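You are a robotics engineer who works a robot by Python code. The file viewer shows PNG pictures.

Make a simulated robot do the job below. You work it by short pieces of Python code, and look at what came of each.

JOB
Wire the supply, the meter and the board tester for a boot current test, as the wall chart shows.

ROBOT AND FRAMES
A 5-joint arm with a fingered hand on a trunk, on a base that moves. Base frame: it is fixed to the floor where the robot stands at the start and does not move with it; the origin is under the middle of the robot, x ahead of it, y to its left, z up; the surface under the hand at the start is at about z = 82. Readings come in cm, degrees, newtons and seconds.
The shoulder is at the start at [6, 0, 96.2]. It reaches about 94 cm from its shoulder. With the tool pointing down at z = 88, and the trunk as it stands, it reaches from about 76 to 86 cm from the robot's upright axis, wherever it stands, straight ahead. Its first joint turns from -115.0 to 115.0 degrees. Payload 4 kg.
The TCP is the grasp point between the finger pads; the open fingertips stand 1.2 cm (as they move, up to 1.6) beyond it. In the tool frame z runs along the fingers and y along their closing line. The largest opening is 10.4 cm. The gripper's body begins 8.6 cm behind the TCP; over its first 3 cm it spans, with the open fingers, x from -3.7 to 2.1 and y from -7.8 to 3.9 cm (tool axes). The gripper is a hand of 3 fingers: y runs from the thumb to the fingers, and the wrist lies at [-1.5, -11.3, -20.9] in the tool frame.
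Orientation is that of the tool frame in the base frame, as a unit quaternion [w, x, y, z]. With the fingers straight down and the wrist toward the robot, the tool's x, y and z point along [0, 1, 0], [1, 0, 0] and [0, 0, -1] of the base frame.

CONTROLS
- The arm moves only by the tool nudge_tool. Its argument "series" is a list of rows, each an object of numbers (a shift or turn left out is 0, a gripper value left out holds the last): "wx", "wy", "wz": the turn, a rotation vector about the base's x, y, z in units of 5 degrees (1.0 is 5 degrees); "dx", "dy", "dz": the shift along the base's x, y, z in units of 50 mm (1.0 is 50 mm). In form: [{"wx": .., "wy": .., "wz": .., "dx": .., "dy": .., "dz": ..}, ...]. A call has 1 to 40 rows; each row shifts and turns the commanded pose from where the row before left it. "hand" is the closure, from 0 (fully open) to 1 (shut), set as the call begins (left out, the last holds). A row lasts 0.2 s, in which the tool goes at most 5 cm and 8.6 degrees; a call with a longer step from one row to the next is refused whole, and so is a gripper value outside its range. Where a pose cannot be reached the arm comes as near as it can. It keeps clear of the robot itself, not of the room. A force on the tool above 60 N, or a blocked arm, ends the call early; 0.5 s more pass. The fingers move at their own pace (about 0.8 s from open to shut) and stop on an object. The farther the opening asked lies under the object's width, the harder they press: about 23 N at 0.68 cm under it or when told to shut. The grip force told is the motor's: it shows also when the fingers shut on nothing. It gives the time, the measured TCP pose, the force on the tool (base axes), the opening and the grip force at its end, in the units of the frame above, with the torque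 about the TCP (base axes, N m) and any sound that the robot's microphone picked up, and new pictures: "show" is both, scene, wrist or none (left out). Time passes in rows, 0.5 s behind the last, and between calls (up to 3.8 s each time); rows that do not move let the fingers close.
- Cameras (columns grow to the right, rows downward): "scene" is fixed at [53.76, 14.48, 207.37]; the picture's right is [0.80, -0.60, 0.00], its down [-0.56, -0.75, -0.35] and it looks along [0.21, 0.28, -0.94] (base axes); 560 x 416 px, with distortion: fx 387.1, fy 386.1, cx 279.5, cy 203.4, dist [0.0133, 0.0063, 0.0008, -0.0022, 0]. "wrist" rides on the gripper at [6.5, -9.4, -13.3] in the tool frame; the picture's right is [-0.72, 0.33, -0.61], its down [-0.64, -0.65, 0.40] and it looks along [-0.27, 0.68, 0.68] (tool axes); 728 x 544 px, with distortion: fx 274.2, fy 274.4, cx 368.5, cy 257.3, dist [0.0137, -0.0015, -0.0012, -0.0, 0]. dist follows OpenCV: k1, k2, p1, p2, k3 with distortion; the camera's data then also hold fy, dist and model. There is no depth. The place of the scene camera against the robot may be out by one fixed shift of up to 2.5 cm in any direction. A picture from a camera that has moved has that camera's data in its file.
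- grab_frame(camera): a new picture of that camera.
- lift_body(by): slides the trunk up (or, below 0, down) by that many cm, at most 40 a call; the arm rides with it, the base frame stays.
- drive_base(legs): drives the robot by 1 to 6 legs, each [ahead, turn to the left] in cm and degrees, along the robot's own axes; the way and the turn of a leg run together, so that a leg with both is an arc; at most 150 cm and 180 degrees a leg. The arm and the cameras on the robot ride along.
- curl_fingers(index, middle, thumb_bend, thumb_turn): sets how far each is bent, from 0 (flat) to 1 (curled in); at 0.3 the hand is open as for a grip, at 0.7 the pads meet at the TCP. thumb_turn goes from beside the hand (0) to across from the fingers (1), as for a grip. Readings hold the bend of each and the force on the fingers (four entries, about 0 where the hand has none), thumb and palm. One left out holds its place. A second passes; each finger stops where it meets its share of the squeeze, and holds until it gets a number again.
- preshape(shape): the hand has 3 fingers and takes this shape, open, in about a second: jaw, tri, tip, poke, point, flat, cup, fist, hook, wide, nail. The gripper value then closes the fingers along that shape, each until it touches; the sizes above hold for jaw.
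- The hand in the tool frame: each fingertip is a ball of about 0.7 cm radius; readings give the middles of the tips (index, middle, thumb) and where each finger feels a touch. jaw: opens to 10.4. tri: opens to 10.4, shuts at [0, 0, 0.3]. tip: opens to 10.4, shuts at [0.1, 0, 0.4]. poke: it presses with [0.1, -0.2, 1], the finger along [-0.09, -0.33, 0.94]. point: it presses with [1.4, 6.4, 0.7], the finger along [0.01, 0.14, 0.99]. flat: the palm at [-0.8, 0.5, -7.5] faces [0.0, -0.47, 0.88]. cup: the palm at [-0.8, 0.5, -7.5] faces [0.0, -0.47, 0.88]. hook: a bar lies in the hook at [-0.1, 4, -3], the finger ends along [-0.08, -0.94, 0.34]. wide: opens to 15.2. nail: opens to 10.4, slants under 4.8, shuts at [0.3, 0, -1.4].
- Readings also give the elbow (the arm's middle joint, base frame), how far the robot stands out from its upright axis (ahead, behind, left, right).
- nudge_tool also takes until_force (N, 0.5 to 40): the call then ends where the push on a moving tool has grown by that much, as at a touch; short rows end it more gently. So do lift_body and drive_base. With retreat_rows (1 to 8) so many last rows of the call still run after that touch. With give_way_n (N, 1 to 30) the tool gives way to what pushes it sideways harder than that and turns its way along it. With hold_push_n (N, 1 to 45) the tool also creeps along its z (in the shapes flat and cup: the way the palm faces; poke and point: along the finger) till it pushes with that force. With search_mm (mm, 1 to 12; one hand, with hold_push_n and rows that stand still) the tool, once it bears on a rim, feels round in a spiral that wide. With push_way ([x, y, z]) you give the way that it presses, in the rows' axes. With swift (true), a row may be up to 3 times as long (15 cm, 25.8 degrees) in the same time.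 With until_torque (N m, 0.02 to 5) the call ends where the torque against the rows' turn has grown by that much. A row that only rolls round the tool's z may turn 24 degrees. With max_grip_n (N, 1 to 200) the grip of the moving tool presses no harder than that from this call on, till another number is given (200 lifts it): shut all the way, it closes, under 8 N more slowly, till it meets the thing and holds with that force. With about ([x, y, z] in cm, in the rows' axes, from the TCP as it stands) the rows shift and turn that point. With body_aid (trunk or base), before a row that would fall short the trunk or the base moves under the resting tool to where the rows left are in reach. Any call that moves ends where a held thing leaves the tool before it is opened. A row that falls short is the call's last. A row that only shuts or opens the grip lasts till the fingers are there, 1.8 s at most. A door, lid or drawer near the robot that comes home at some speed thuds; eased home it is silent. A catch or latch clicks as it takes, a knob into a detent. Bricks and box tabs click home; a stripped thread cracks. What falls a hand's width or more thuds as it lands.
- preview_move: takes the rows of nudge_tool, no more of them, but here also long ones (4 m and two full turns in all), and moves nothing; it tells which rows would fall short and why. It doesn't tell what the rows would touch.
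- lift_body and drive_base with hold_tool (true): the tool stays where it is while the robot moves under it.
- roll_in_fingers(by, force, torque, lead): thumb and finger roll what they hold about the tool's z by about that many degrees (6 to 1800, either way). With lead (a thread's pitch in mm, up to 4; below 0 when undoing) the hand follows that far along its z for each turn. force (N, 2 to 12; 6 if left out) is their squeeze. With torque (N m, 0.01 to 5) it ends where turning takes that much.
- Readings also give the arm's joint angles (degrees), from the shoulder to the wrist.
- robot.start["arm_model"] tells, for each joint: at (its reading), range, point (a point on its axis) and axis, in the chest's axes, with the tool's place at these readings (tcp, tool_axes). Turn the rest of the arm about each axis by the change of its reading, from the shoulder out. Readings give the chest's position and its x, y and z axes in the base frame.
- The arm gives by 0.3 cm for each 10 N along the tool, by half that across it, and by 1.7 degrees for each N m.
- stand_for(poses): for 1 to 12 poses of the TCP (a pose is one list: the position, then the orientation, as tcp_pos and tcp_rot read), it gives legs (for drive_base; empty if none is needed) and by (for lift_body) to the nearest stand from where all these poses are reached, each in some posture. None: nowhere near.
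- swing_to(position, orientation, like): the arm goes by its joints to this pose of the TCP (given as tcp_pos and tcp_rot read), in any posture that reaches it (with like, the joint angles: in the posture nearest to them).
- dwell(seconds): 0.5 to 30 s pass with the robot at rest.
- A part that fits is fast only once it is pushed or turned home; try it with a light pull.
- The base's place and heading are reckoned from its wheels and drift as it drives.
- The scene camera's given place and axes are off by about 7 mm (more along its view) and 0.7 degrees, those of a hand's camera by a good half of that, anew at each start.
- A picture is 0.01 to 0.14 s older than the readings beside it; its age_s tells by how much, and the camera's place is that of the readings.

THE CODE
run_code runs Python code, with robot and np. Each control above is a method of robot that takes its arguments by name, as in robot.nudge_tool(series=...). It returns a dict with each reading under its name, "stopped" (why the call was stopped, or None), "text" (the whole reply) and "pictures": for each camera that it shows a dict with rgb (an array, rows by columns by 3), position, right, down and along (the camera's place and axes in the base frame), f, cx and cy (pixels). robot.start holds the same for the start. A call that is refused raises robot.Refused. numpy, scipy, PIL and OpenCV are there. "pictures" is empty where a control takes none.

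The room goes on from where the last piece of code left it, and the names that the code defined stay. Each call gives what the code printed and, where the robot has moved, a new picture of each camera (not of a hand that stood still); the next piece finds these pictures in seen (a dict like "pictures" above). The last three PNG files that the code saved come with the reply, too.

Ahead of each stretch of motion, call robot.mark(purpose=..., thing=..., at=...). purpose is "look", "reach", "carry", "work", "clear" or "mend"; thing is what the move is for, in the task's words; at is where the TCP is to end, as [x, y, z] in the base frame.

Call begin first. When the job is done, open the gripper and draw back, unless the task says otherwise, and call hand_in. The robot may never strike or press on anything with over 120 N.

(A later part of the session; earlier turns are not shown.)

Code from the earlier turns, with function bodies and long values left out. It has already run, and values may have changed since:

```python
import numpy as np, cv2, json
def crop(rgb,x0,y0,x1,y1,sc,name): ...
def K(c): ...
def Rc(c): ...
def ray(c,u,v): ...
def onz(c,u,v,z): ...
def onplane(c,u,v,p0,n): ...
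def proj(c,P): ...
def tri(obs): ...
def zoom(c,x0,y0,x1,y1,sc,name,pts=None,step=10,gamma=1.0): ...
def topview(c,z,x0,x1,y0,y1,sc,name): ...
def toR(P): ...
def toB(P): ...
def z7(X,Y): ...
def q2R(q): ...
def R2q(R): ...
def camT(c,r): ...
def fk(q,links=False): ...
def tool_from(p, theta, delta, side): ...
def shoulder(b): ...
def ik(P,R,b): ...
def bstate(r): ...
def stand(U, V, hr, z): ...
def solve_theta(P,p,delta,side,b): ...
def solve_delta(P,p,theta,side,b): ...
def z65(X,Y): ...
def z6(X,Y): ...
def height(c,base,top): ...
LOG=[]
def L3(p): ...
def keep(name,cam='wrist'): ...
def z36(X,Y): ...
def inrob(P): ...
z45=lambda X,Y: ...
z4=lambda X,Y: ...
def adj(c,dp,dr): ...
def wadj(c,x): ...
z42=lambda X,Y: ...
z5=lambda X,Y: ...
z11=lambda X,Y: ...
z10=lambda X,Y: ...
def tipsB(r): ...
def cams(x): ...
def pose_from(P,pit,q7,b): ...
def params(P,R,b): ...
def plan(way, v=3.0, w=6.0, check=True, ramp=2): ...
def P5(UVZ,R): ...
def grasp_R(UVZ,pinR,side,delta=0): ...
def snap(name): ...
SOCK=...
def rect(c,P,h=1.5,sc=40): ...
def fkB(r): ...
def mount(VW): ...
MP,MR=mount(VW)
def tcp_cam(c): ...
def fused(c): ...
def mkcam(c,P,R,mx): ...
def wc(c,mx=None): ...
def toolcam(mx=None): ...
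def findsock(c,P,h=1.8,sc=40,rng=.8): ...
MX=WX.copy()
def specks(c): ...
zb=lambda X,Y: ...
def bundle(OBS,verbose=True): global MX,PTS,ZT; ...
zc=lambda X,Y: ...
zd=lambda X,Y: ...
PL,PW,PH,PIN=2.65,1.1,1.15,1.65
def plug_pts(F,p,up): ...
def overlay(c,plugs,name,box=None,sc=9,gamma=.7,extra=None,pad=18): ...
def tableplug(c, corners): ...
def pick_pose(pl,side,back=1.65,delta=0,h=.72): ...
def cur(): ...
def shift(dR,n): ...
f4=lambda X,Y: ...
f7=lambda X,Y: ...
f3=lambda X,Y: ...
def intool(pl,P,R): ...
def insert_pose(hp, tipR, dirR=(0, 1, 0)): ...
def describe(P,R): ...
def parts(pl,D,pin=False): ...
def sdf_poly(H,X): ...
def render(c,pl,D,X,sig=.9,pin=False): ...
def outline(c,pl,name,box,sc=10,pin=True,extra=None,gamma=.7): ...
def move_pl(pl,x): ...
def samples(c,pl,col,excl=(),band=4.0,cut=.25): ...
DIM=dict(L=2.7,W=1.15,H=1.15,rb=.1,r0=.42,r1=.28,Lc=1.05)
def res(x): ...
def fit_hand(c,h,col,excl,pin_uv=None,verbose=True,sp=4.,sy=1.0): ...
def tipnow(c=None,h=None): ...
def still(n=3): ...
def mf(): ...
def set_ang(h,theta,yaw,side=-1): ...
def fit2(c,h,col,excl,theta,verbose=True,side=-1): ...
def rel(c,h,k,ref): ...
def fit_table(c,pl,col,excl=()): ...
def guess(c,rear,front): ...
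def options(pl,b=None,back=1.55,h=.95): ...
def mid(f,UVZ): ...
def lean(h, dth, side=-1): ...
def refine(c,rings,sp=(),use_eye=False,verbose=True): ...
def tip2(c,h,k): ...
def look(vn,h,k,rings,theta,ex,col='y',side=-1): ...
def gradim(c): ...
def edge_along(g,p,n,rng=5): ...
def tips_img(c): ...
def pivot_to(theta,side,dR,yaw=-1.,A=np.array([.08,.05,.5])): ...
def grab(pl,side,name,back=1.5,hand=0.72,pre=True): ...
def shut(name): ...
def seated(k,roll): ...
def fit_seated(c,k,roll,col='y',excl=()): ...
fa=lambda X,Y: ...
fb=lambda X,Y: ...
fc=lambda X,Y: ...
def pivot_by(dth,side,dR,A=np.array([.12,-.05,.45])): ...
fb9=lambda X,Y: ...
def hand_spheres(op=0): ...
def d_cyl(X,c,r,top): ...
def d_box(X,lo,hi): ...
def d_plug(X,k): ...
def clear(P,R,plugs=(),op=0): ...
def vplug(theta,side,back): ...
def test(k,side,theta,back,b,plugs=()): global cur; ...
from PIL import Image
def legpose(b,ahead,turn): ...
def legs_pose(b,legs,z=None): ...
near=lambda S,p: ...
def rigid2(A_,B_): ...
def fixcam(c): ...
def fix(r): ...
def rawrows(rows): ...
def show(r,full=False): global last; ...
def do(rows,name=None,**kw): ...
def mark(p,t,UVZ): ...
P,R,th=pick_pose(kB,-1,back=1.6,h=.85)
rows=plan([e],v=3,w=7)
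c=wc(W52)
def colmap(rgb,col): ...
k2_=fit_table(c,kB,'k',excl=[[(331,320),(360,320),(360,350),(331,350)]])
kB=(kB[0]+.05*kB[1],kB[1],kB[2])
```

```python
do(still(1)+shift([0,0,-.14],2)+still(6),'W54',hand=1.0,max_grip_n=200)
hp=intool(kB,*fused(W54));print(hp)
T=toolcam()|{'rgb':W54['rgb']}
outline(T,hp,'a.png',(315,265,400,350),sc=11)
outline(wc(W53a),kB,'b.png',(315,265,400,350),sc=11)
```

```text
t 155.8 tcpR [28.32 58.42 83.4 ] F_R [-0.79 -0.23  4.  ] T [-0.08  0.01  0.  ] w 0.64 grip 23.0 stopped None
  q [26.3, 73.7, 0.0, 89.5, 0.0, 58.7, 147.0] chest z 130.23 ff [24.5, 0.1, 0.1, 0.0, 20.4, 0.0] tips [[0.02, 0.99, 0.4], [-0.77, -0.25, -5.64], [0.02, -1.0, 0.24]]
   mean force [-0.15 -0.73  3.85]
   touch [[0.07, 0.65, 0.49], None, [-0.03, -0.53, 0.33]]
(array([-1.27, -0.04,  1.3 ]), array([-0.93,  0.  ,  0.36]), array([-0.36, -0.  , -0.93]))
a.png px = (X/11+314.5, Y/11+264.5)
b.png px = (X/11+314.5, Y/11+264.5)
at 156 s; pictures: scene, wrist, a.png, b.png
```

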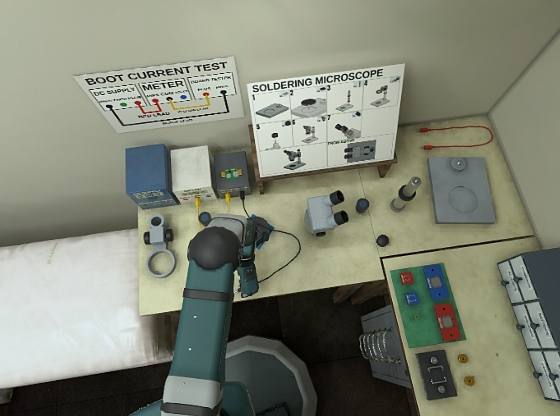

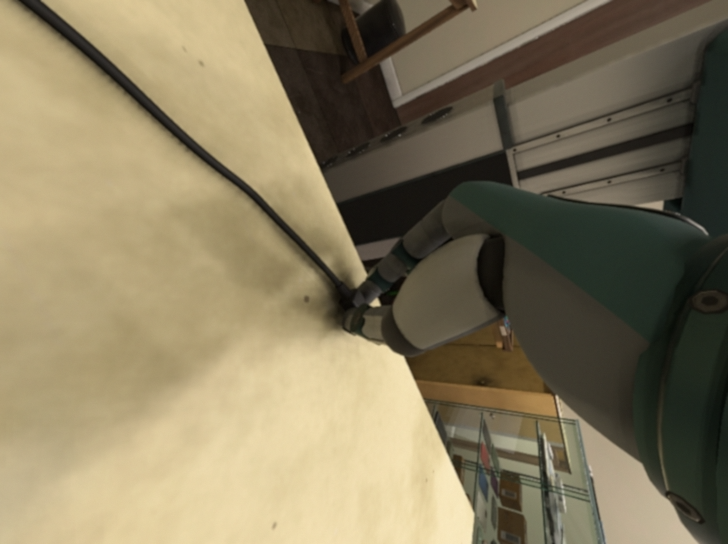

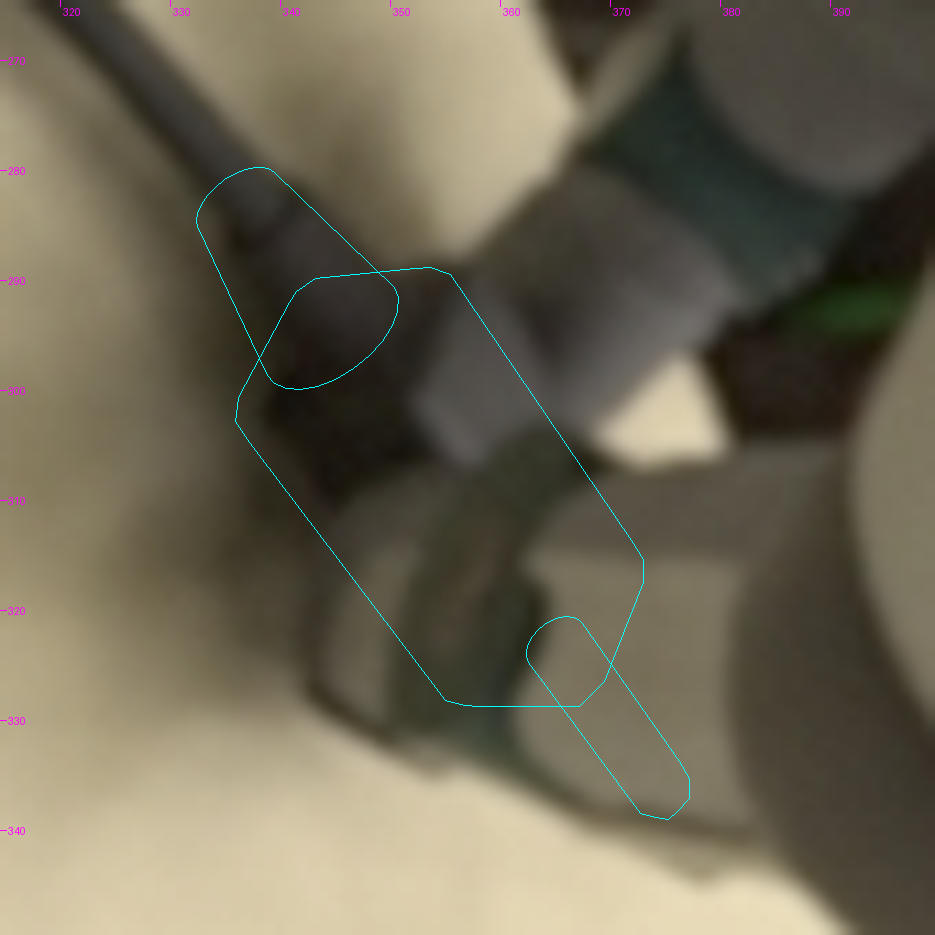

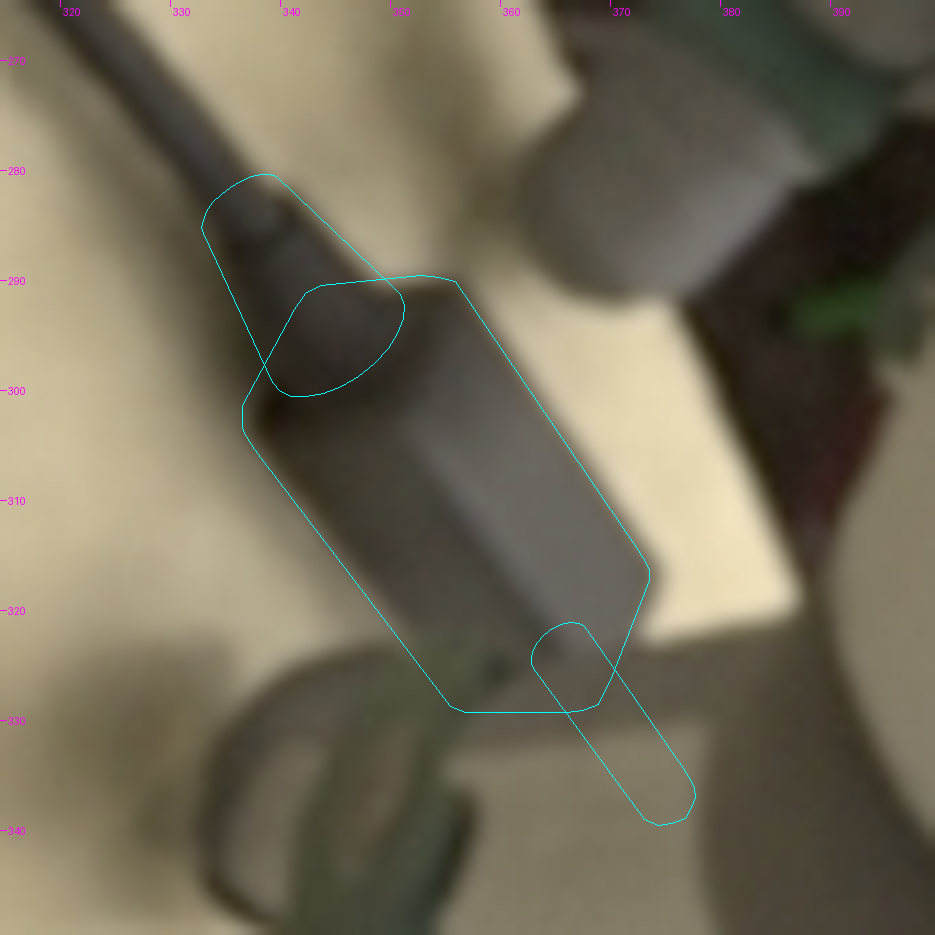

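```python
hp=(hp[0]+np.array([0,.05,0]),hp[1],hp[2])
b=cur()[2];p0=params(*cur())
Ph,Rh=insert_pose(hp,SOCK['sM']+[0,-1.3,3.4]);describe(Ph,Rh);e=params(Ph,Rh,b)
ch=mkcam(W54,Ph,Rh,MX);print({k:proj(ch,toB(SOCK[k]))[0].round() for k in SOCK})
for dz,dv in[(3.4,-1.3),(2,-.8),(1,-.6),(0,-.45),(0,1.62)]:
    P,R=insert_pose(hp,SOCK['sM']+[0,dv,dz]);print(dz,dv,clear(P,R),clear(P,R,op=.6));
describe(P,R)
way=[mid(0,toR(p0[:3])+[0,0,1.5]),mid(.1,[26,59.5,89]),mid(.5,[12,64.5,93.5]),mid(.9,[1.2,76,94.5]),e]
rows=plan(way,v=2.6,w=5,ramp=3)
print(p0,e)
```

```text
tcp [-0.82 85.45 90.18] y dip 31.9 q [-10.1   70.52   0.    69.61   0.    21.66 -80.17] D 61.3 cam [  2.02  74.71 103.71]
{'sM': array([360., 328.]), 'sE': array([324., 362.]), 'sP': array([284., 401.]), 'mA': array([214., 470.]), 'mC': array([159., 524.]), 'mV': array([ 95., 585.]), 'tP': array([-34., 711.]), 'tM': array([-148.,  819.])}
3.4 -1.3 {} {}
2 -0.8 {'collar': (1.4, 't')} {'collar': (1.4, 't')}
1 -0.6 {'collar': (1.04, 't')} {'collar': (0.84, 't')}
0 -0.45 {'collar': (0.95, 't')} {'collar': (0.69, 't')}
0 1.62 {'panel': (0.81, 't')} {'panel': (0.81, 't')}
tcp [-0.82 88.37 86.78] y dip 32.3 q [ -9.2   79.98   0.    55.47   0.    26.44 -81.12] D 64.9 cam [  1.94  77.63 100.33]
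rows 58 qmin [-10.97  53.92   0.    69.62   0.    20.22 -80.18  48.24] qmax [ 26.47  72.56   0.   104.88   0.    59.35 146.93  61.25]
[ 52.86  37.6   83.33 221.83 146.94] [ 40.32  75.35  90.18 161.78 -80.17]
at 156 s; pictures: none, as the robot has not moved
```

```python
def wp(UVZ,pit,roll): return np.array([*toB(UVZ),pit,roll])
way=[wp(toR(p0[:3])+[0,0,1.5],p0[3],p0[4]),wp([27.5,60,92],212,138),wp([23,63,102],185,85),wp([16,65,106],165,10),wp([8,67.5,104],160,-50)]
for w_ in way+[e]:
    R=pose_from(w_[:3],w_[3],w_[4],b);p=toR(R@hp[1]);print(toR(w_[:3]),'pin az %.0f el %.0f'%(np.degrees(np.arctan2(p[1],p[0])),np.degrees(np.arcsin(p[2]))),'dist',np.linalg.norm(toR(w_[:3])-[31.8,86.2,86.1]).round(1))
rows=plan(way,v=2.8,w=7,ramp=3)
if len(rows)<=40:
    mark('carry','second plug of the black lead to supply MINUS',toR(Ph))
    do(rows,'W55')
```

```text
[28.31 58.36 84.83] pin az -169 el 0 dist 28.1
[27.5 60.  92. ] pin az -161 el -0 dist 27.2
[ 23.  63. 102.] pin az -108 el -12 dist 29.5
[ 16.  65. 106.] pin az -15 el -22 dist 33.1
[  8.   67.5 104. ] pin az 58 el -4 dist 35.2
[-0.82 85.45 90.18] pin az 90 el 0 dist 32.9
rows 39 qmin [ -6.3   25.15   0.    90.38   0.     6.24 -50.01  37.25] qmax [ 26.47  72.48   0.   127.83   0.    59.31 146.93  54.22]
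t 164.1 tcpR [  8.11  67.62 103.77] F_R [-0.42  0.34  0.1 ] T [-0.01 -0.02  0.01] w 0.88 grip 10.1 stopped None
  q [-6.4, 31.1, 0.0, 123.0, 0.0, 5.7, -50.0] chest z 130.23 ff [9.7, 0.0, 0.0, 0.0, 9.4, 0.0] tips [[0.02, 0.99, 0.4], [-0.79, -0.12, -5.98], [-0.03, -1.21, 0.17]]
   touch [[0.09, 0.61, 0.39], None, [-0.01, -0.63, 0.31]]
at 164 s; pictures: scene, wrist
```

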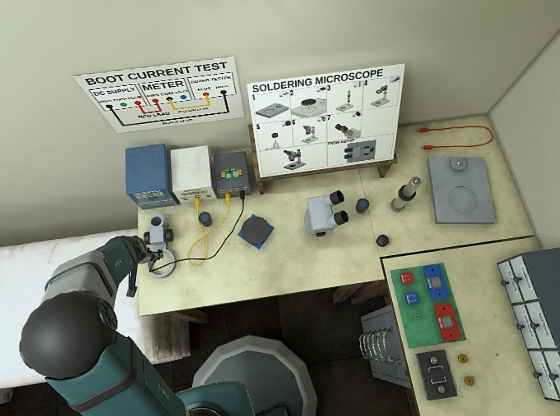

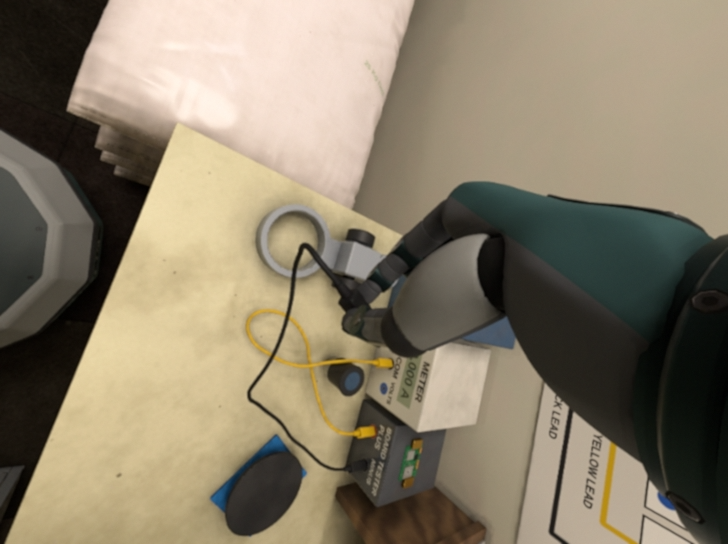

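```python
T=toolcam()|{'rgb':W55['rgb']}
outline(T,hp,'a.png',(310,255,395,345),sc=11,gamma=.5)
zoom(W55,310,255,395,345,11,'b.png',gamma=.45)
zoom(W54,310,255,395,345,11,'c.png',gamma=.45)
for r_ in LOG[-40:]:
    if r_['grip_force']>3: print(r_['time_s'],r_['gripper_width'],r_['grip_force'],r_['fingertips'][0],r_['fingertips'][2],r_.get('touch'))
```

```text
a.png px = (X/11+309.5, Y/11+254.5)
b.png px = (X/11+309.5, Y/11+254.5)
c.png px = (X/11+309.5, Y/11+254.5)
64.0 0.37 3.9 [0.14, 1.17, 0.54] [-0.04, -1.08, 0.35] [[0.16, 0.76, 0.66], None, [-0.03, -0.53, 0.43]]
65.8 0.29 4.2 [0.14, 1.17, 0.54] [-0.04, -1.08, 0.35] [[0.08, 0.66, 0.41], None, [-0.01, -0.57, 0.42]]
67.5 0.29 3.8 [0.14, 1.17, 0.54] [-0.04, -1.08, 0.35] [[0.07, 0.62, 0.42], None, [0.06, -0.6, 0.39]]
74.3 0.27 23.0 [0.08, 1.11, 0.44] [0.04, -1.0, 0.3] [[0.08, 0.73, 0.32], None, [0.05, -0.43, 0.31]]
75.6 0.27 22.5 [0.08, 1.11, 0.44] [0.02, -0.92, 0.33] [[0.09, 0.72, 0.46], None, [-0.06, -0.47, 0.36]]
78.0 0.27 23.1 [0.08, 1.11, 0.44] [0.03, -1.01, 0.26] [[0.12, 0.7, 0.37], None, [0.03, -0.48, 0.27]]
79.2 0.27 22.8 [0.08, 1.11, 0.44] [0.03, -1.01, 0.26] [[0.11, 0.67, 0.4], None, [-0.03, -0.51, 0.33]]
81.3 0.27 22.5 [0.08, 1.11, 0.44] [0.22, -1.01, 0.28] [[0.19, 0.72, 0.43], None, [0.28, -0.56, 0.28]]
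82.1 0.27 22.9 [0.08, 1.11, 0.44] [0.09, -0.93, 0.3] [[0.05, 0.68, 0.46], None, [0.0, -0.41, 0.27]]
82.8 0.27 23.0 [0.08, 1.11, 0.44] [0.06, -0.87, 0.35] [[0.12, 0.66, 0.46], None, [0.07, -0.46, 0.29]]
84.5 0.27 23.0 [0.08, 1.11, 0.44] [-0.03, -0.96, 0.32] [[0.16, 0.72, 0.3], None, [-0.02, -0.5, 0.23]]
86.3 0.27 23.5 [0.08, 1.11, 0.44] [-0.03, -0.96, 0.32] [[0.11, 0.68, 0.4], None, [0.11, -0.53, 0.22]]
88.9 0.27 22.5 [0.08, 1.11, 0.44] [0.05, -0.93, 0.28] [[0.03, 0.65, 0.48], None, [0.14, -0.46, 0.3]]
89.7 0.27 22.8 [0.08, 1.11, 0.44] [0.05, -0.93, 0.28] [[0.03, 0.69, 0.43], None, [0.09, -0.54, 0.36]]
92.4 0.25 23.2 [0.11, 1.02, 0.45] [0.04, -0.97, 0.32] [[0.08, 0.69, 0.42], None, [0.07, -0.53, 0.38]]
93.9 0.28 23.1 [0.11, 1.02, 0.45] [0.04, -0.97, 0.32] [[0.1, 0.77, 0.47], None, [0.11, -0.51, 0.42]]
97.3 0.24 23.0 [0.11, 1.02, 0.45] [0.04, -0.97, 0.32] [[0.12, 0.69, 0.4], None, [0.14, -0.56, 0.37]]
98.4 0.26 23.1 [0.11, 1.02, 0.45] [0.02, -0.99, 0.34] [[0.16, 0.64, 0.41], None, [0.09, -0.57, 0.43]]
111.1 0.85 10.8 [0.08, 0.95, 0.46] [0.07, -1.14, 0.22] [[0.17, 0.56, 0.46], None, [0.07, -0.71, 0.34]]
116.8 1.0 10.5 [0.2, 0.83, 0.38] [0.07, -1.14, 0.22] [[0.1, 0.44, 0.37], None, [0.12, -0.67, 0.28]]
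117.6 1.0 10.4 [0.2, 0.83, 0.38] [0.07, -1.14, 0.22] [[0.07, 0.54, 0.27], None, [0.14, -0.7, 0.31]]
120.7 0.85 21.8 [0.1, 1.0, 0.42] [0.14, -1.12, 0.08] [[0.09, 0.59, 0.42], None, [0.14, -0.6, 0.23]]
123.5 0.8 22.9 [0.19, 0.94, 0.41] [0.14, -1.12, 0.08] [[0.22, 0.6, 0.28], None, [0.08, -0.65, 0.16]]
126.2 0.8 22.9 [0.02, 0.89, 0.35] [-0.01, -1.11, 0.19] [[0.12, 0.45, 0.34], None, [-0.03, -0.72, 0.13]]
127.5 0.8 23.0 [0.02, 0.89, 0.35] [0.1, -1.11, 0.23] [[0.08, 0.46, 0.32], None, [0.09, -0.81, 0.31]]
128.6 0.79 22.6 [0.02, 0.89, 0.35] [0.17, -1.25, 0.18] [[0.14, 0.48, 0.29], None, [0.25, -0.71, 0.31]]
155.8 0.64 23.0 [0.02, 0.99, 0.4] [0.02, -1.0, 0.24] [[0.07, 0.65, 0.49], None, [-0.03, -0.53, 0.33]]
164.1 0.88 10.1 [0.02, 0.99, 0.4] [-0.03, -1.21, 0.17] [[0.09, 0.61, 0.39], None, [-0.01, -0.63, 0.31]]
at 164 s; pictures: a.png, b.png, c.png
```

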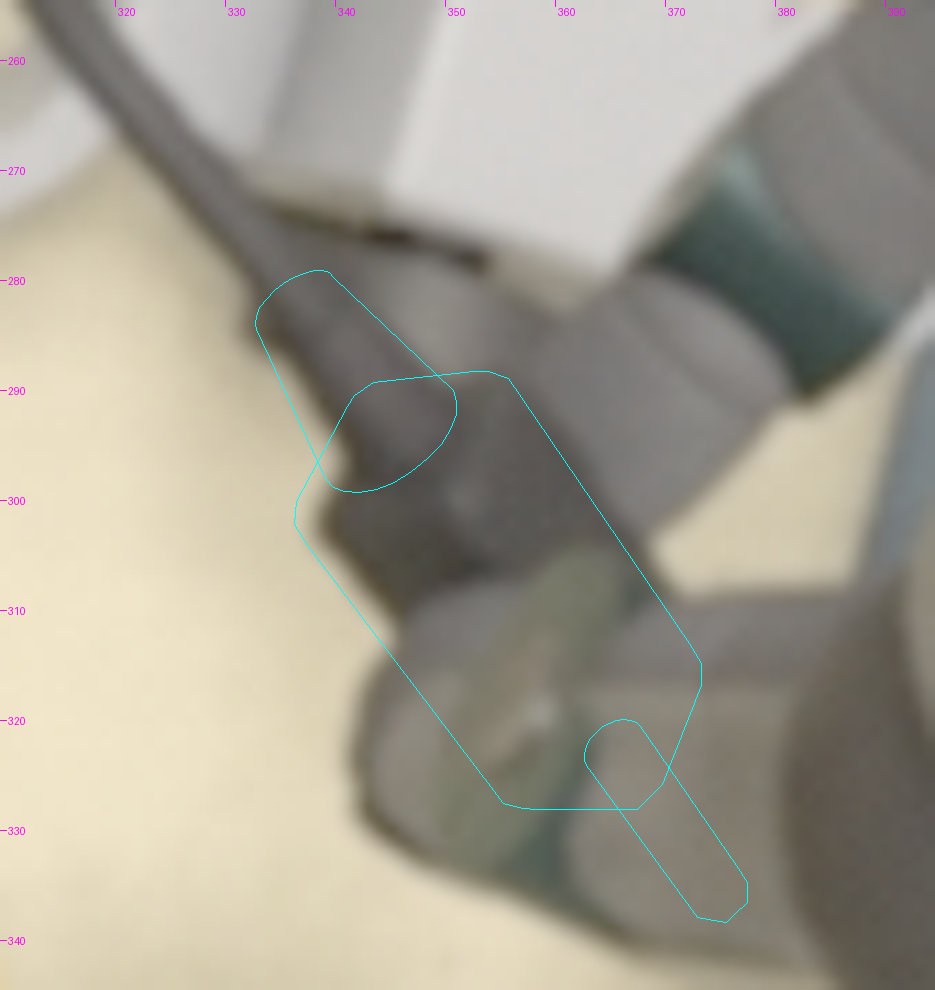

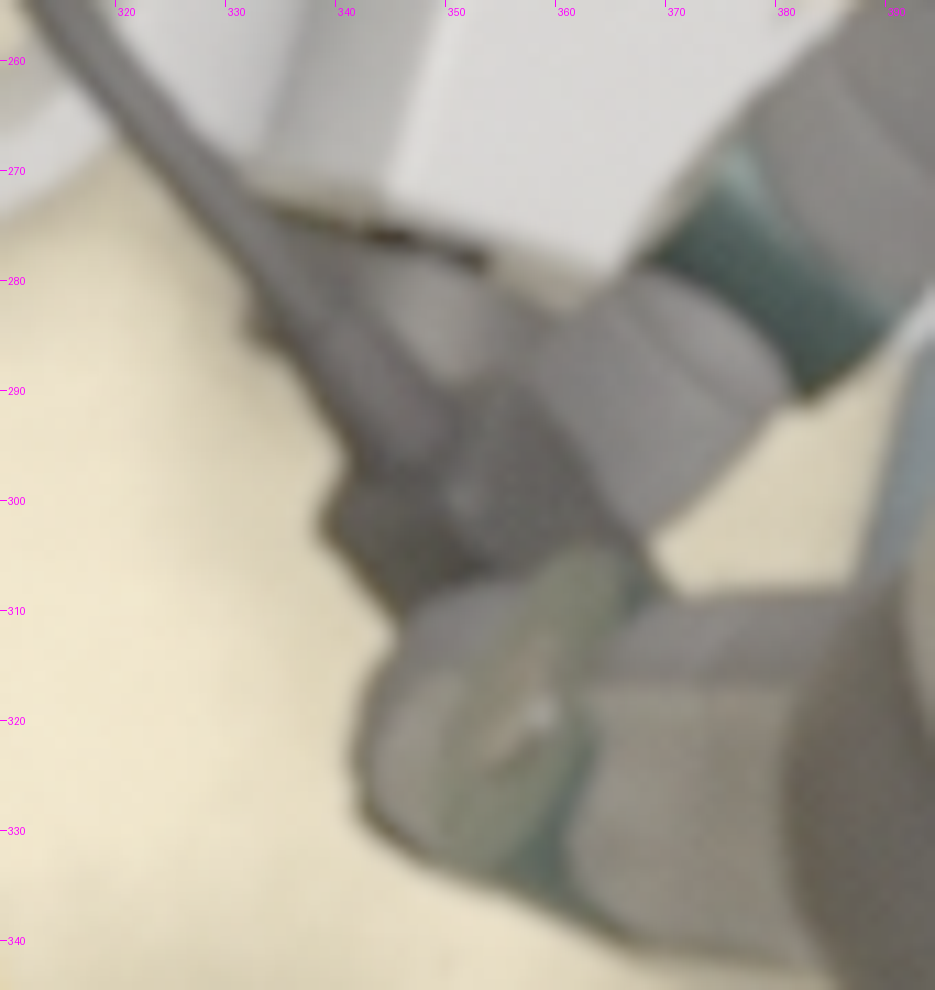

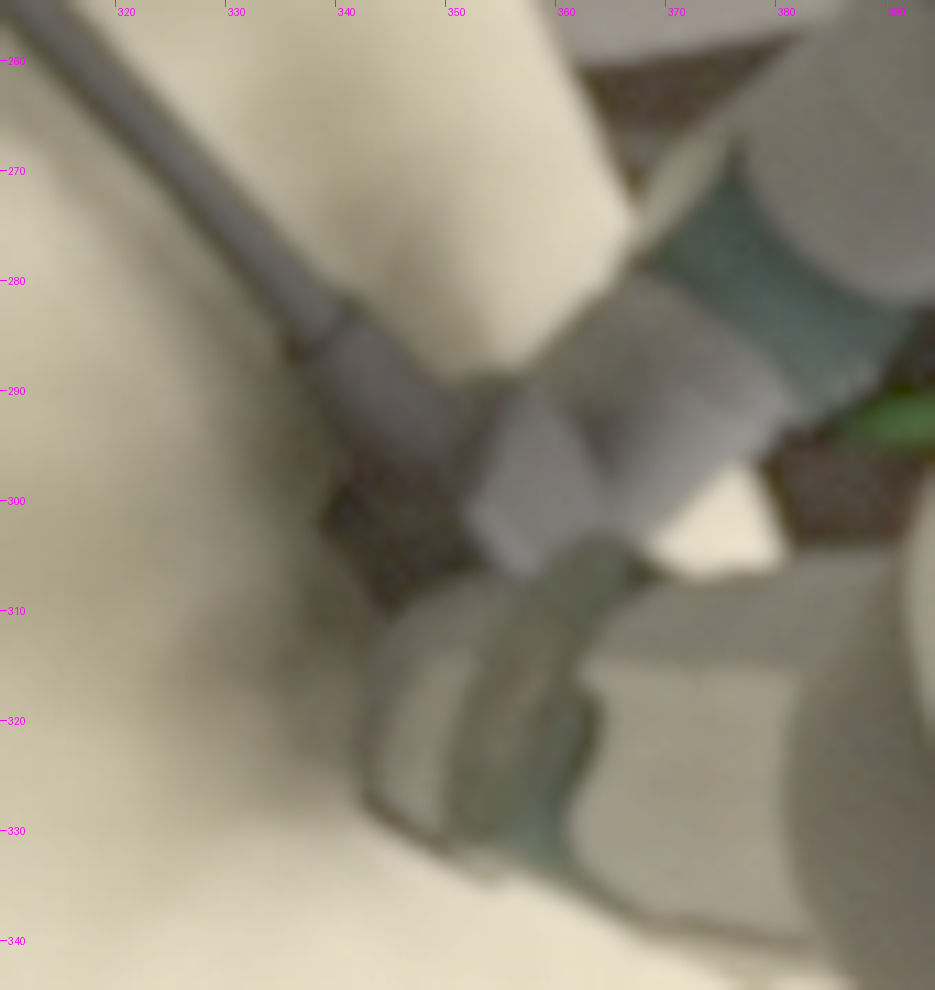

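```python
Ph,Rh=insert_pose(hp,SOCK['sM']+[0,-1.2,2.6]);e=params(Ph,Rh,b);describe(Ph,Rh)
rows=plan([wp([2,73.5,100],160,-72),wp([-.7,82,93.3],161,-79),e],v=2.4,w=5,ramp=3)
do(rows+still(2),'W56',hand=1.0)
T=toolcam()|{'rgb':W56['rgb']}
outline(T,hp,'a.png',(310,255,395,345),sc=11,gamma=.5)
c=wc(W56);zoom(c,200,240,420,480,4,'b.png',pts=proj(c,[toB(SOCK[k]) for k in('sM','sE','sP','mA')]),gamma=.6,step=20)
```

```text
tcp [-0.82 85.55 89.38] y dip 31.9 q [-10.07  71.74   0.    68.57   0.    21.47 -80.21] D 61.6 cam [  2.02  74.81 102.91]
rows 16 qmin [-11.92  31.45   0.    68.59   0.     5.73 -80.21  39.91] qmax [ -6.49  71.74   0.   122.59   0.    21.44 -51.07  61.55]
t 168.3 tcpR [-0.83 85.61 89.29] F_R [-0.18 -0.68 -0.1 ] T [-0.01  0.02  0.  ] w 0.69 grip 9.9 stopped None
  q [-10.3, 71.8, 0.0, 68.6, 0.0, 21.4, -80.2] chest z 130.23 ff [10.0, 0.1, 0.0, 0.1, 9.9, 0.0] tips [[0.07, 1.09, 0.39], [-0.79, -0.12, -5.98], [0.09, -1.04, 0.23]]
   mean force [-0.53 -0.05 -0.33]
   touch [[0.08, 0.55, 0.5], None, [0.06, -0.66, 0.33]]
a.png px = (X/11+309.5, Y/11+254.5)
b.png px = (X/4+199.5, Y/4+239.5)
at 168 s; pictures: scene, wrist, a.png, b.png
```

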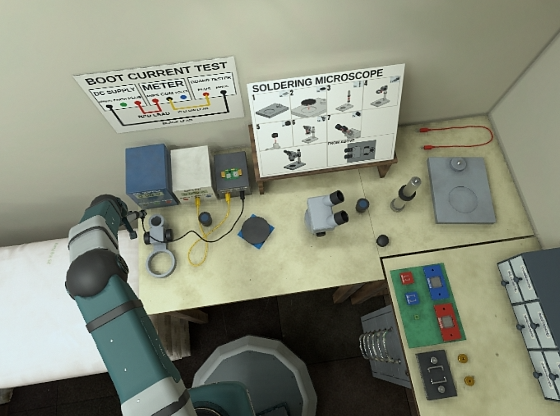

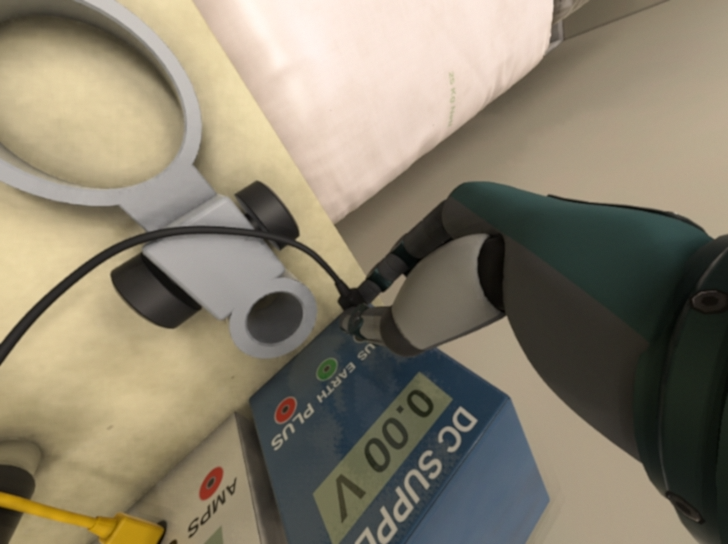

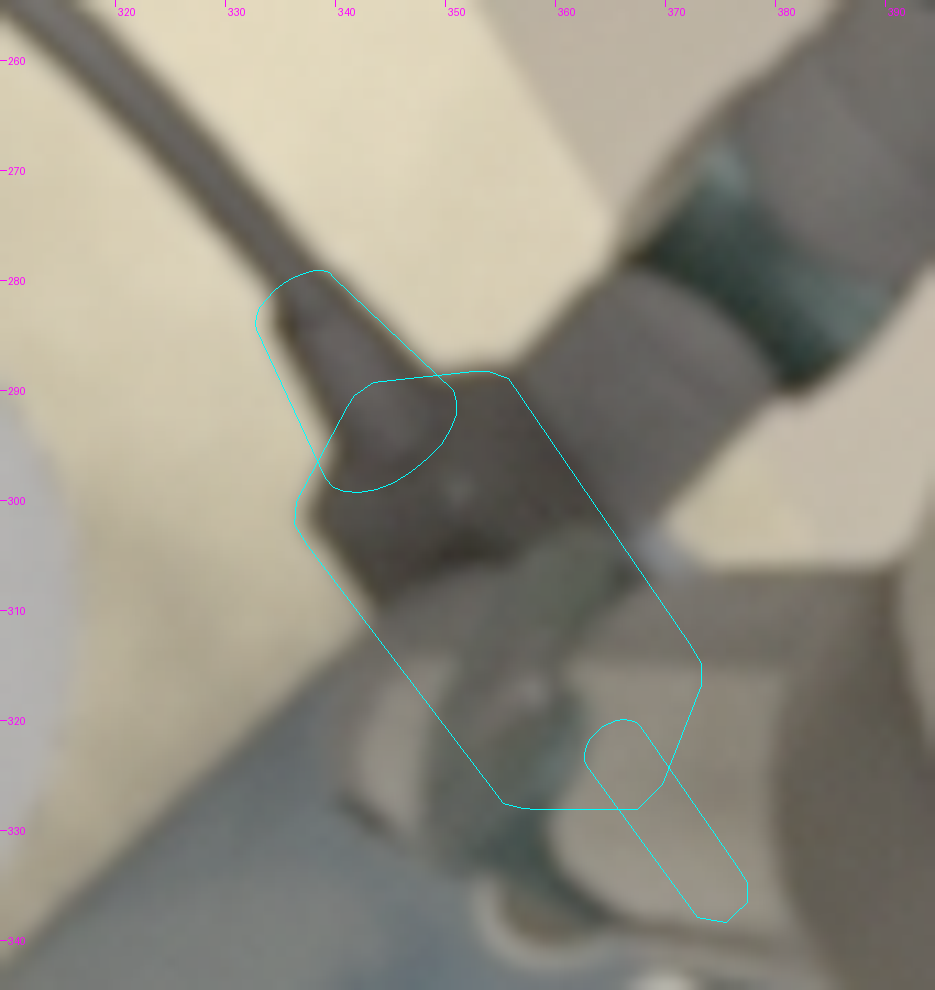

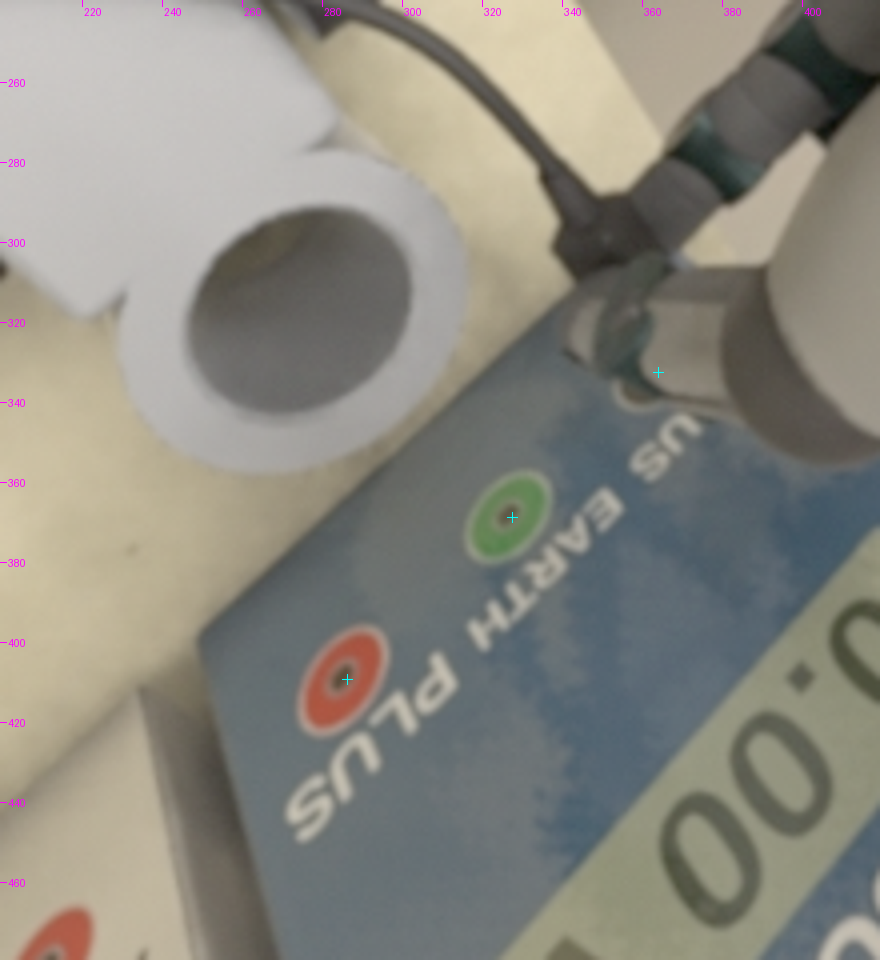

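```python
refine(W56,['sE','sP','mA'],[])
def tile(views,box,sc,name,lo=15,hi=150,marks=None):
    ims=[]
    for v in views:
        g=np.asarray(v['rgb']).astype(float).mean(2);g=np.clip((g-lo)/(hi-lo),0,1)**.6*255
        zoom(np.dstack([g]*3),*box,sc,'t.png',step=5,pts=marks);ims.append(Image.open('t.png').copy())
    W_=sum(i.width for i in ims);o=Image.new('RGB',(W_,ims[0].height));x=0
    for i in ims:o.paste(i,(x,0));x+=i.width
    o.save(name)
def keyp(h):
    F,p,u=h;l=np.cross(u,p);l*=np.sign(l[1]);w_=.56
    return proj(toolcam(),[F-3.83*p,F-2.78*p+w_*(u-l),F-2.78*p+w_*(u+l),F-2.78*p+w_*(-u-l)])
print(keyp(hp),keyp(intool(kB,*fused(W53a))))
tile([W53a,W54,W56],(328,272,370,314),12,'a.png',lo=10,hi=130)
tile([W54,W56],(335,270,395,345),11,'b.png',lo=10,hi=130)
print(DIM)
```

```text
3 shift [-0.02  0.09 -0.  ] rot [0.   0.01 0.01] res [ 0.1  0.1 -0.1 -0.   0.1 -0. ]
[[336.35 282.08]
 [348.71 300.37]
 [355.52 286.66]
 [334.21 301.45]] [[336.52 283.36]
 [348.88 301.73]
 [355.74 287.92]
 [334.36 302.7 ]]
t.png px = (X/12+327.5, Y/12+271.5)
t.png px = (X/12+327.5, Y/12+271.5)
t.png px = (X/12+327.5, Y/12+271.5)
t.png px = (X/11+334.5, Y/11+269.5)
t.png px = (X/11+334.5, Y/11+269.5)
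{'L': np.float64(2.779921460956504), 'W': np.float64(1.1702645040766622), 'H': np.float64(1.1702645040766622), 'rb': np.float64(0.22165559208573107), 'r0': np.float64(0.42994008300295916), 'r1': np.float64(0.25169763108333415), 'Lc': 1.05}
at 168 s; pictures: a.png, t.png, b.png
```

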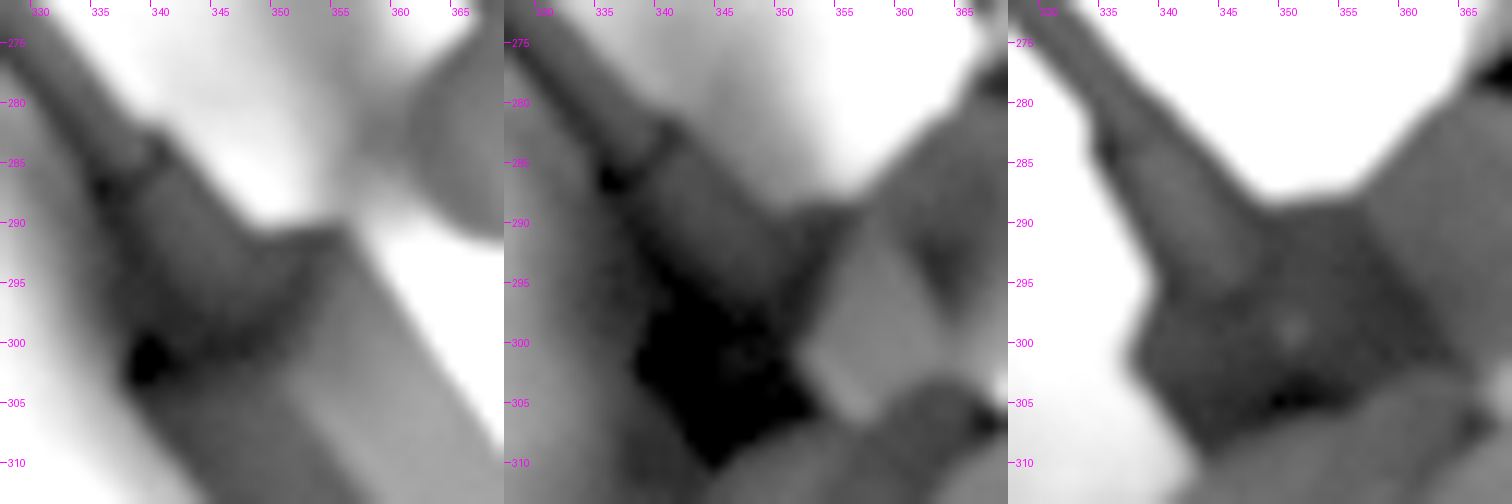

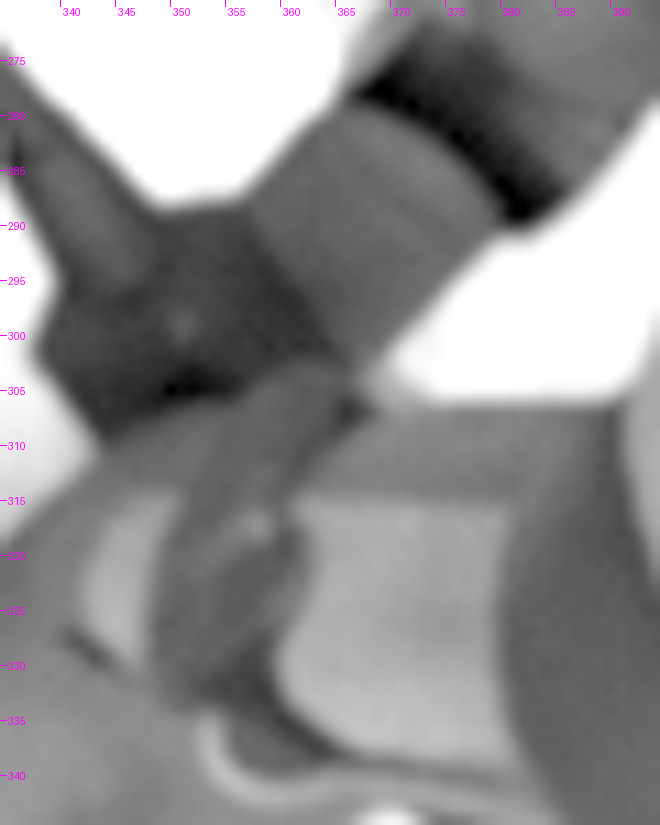

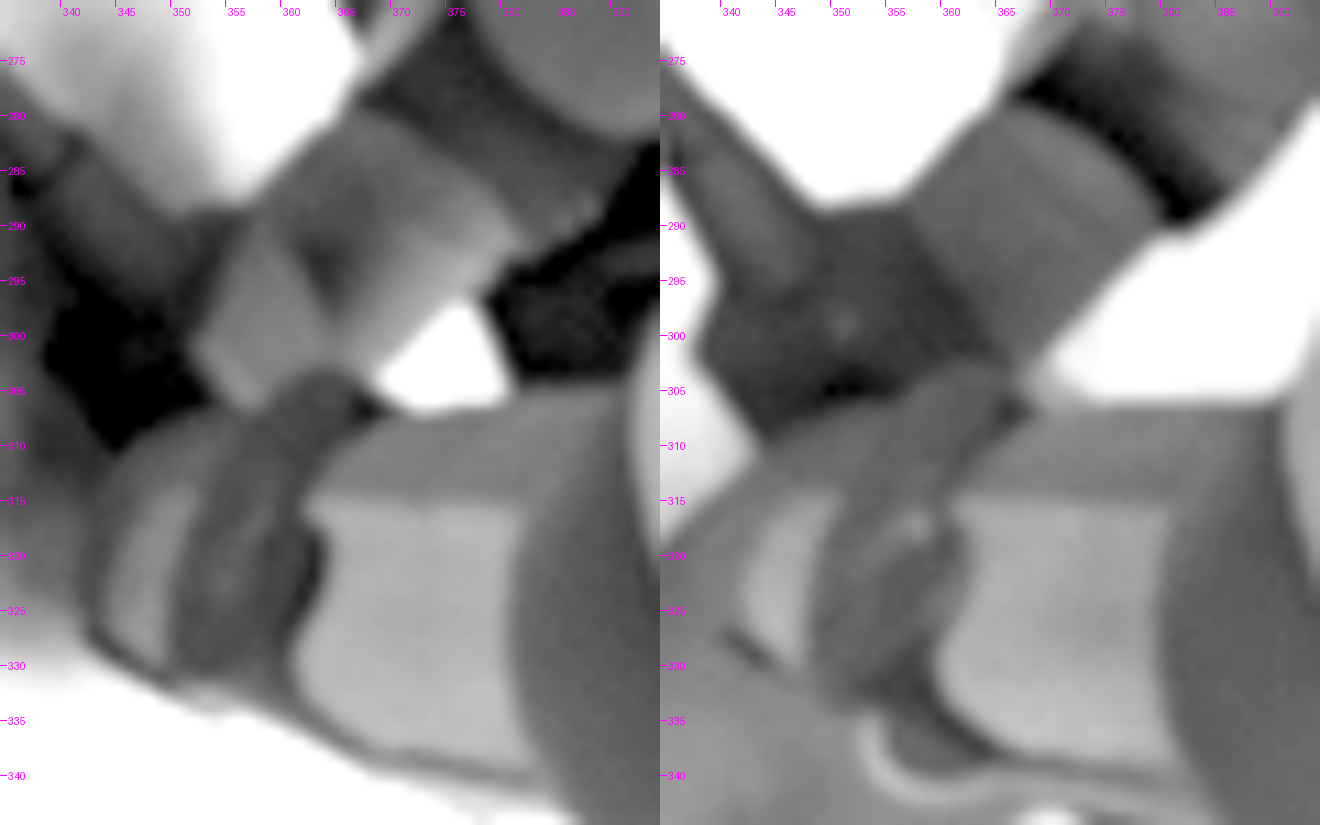

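```python
h0=hp
rayT=hp[0]-1.6*hp[1]-MP;rayT/=np.linalg.norm(rayT)
hp=set_ang((h0[0]+np.array([.04,.05,0])-.07*rayT,h0[1],h0[2]),21.3,-1.0,-1);print(hp,hp[0]+PIN*hp[1])
t=tip2(W56,hp,'sM')
off=toR(W56['pose'][0]-cur()[0]);print('off',off)
P,R=insert_pose(hp,SOCK['sM']+[0,-.45,0]-off);describe(P,R)
Pm,Rm=insert_pose(hp,SOCK['sM']+[0,-.65,1.0]-off)
do(plan([params(Pm,Rm,b),params(P,R,b)],v=.9,w=3,ramp=2)+still(2),'W57')
refine(W57,['sE','sP','mA'],[]);t=tip2(W57,hp,'sM')
tile([W56,W57],(328,272,395,345),9,'a.png',lo=10,hi=150)
```

```text
(array([-1.21, -0.  ,  1.24]), array([-0.93, -0.02,  0.36]), array([-0.36, -0.  , -0.93])) [-2.74 -0.03  1.84]
   tip-socket [-0.08 -1.21  2.56] axis [0.01 1.   0.01]
off [-0.06  0.08 -0.01]
tcp [-0.74 86.31 86.78] y dip 32.5 q [ -9.8   76.83   0.    62.53   0.    23.13 -81.4 ] D 63.2 cam [  2.11  75.73 100.43]
rows 5 qmin [-10.05  72.44   0.    62.55   0.    21.78 -81.41  61.8 ] qmax [ -9.8   76.83   0.    67.71   0.    23.11 -80.52  63.2 ]
t 171.6 tcpR [-0.73 86.34 86.81] F_R [-0.34  0.61  0.1 ] T [-0.01 -0.03  0.01] w 0.76 grip 10.5 stopped None
  q [-10.0, 77.0, 0.0, 62.2, 0.0, 23.4, -81.3] chest z 130.23 ff [9.6, 0.0, 0.1, 0.0, 9.8, 0.0] tips [[0.14, 1.0, 0.41], [-0.79, -0.12, -5.98], [0.1, -1.12, 0.38]]
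   mean force [ 0.35  0.16 -0.21]
   touch [[0.14, 0.61, 0.36], None, [0.12, -0.63, 0.31]]
3 shift [-0.08  0.13 -0.03] rot [-0.    0.03  0.01] res [ 0.1  0.1 -0.1  0.   0.  -0.1]
   tip-socket [-0.06 -0.43 -0.04] axis [ 0.  1. -0.]
t.png px = (X/9+327.5, Y/9+271.5)
t.png px = (X/9+327.5, Y/9+271.5)
at 172 s; pictures: scene, wrist, t.png, a.png
```

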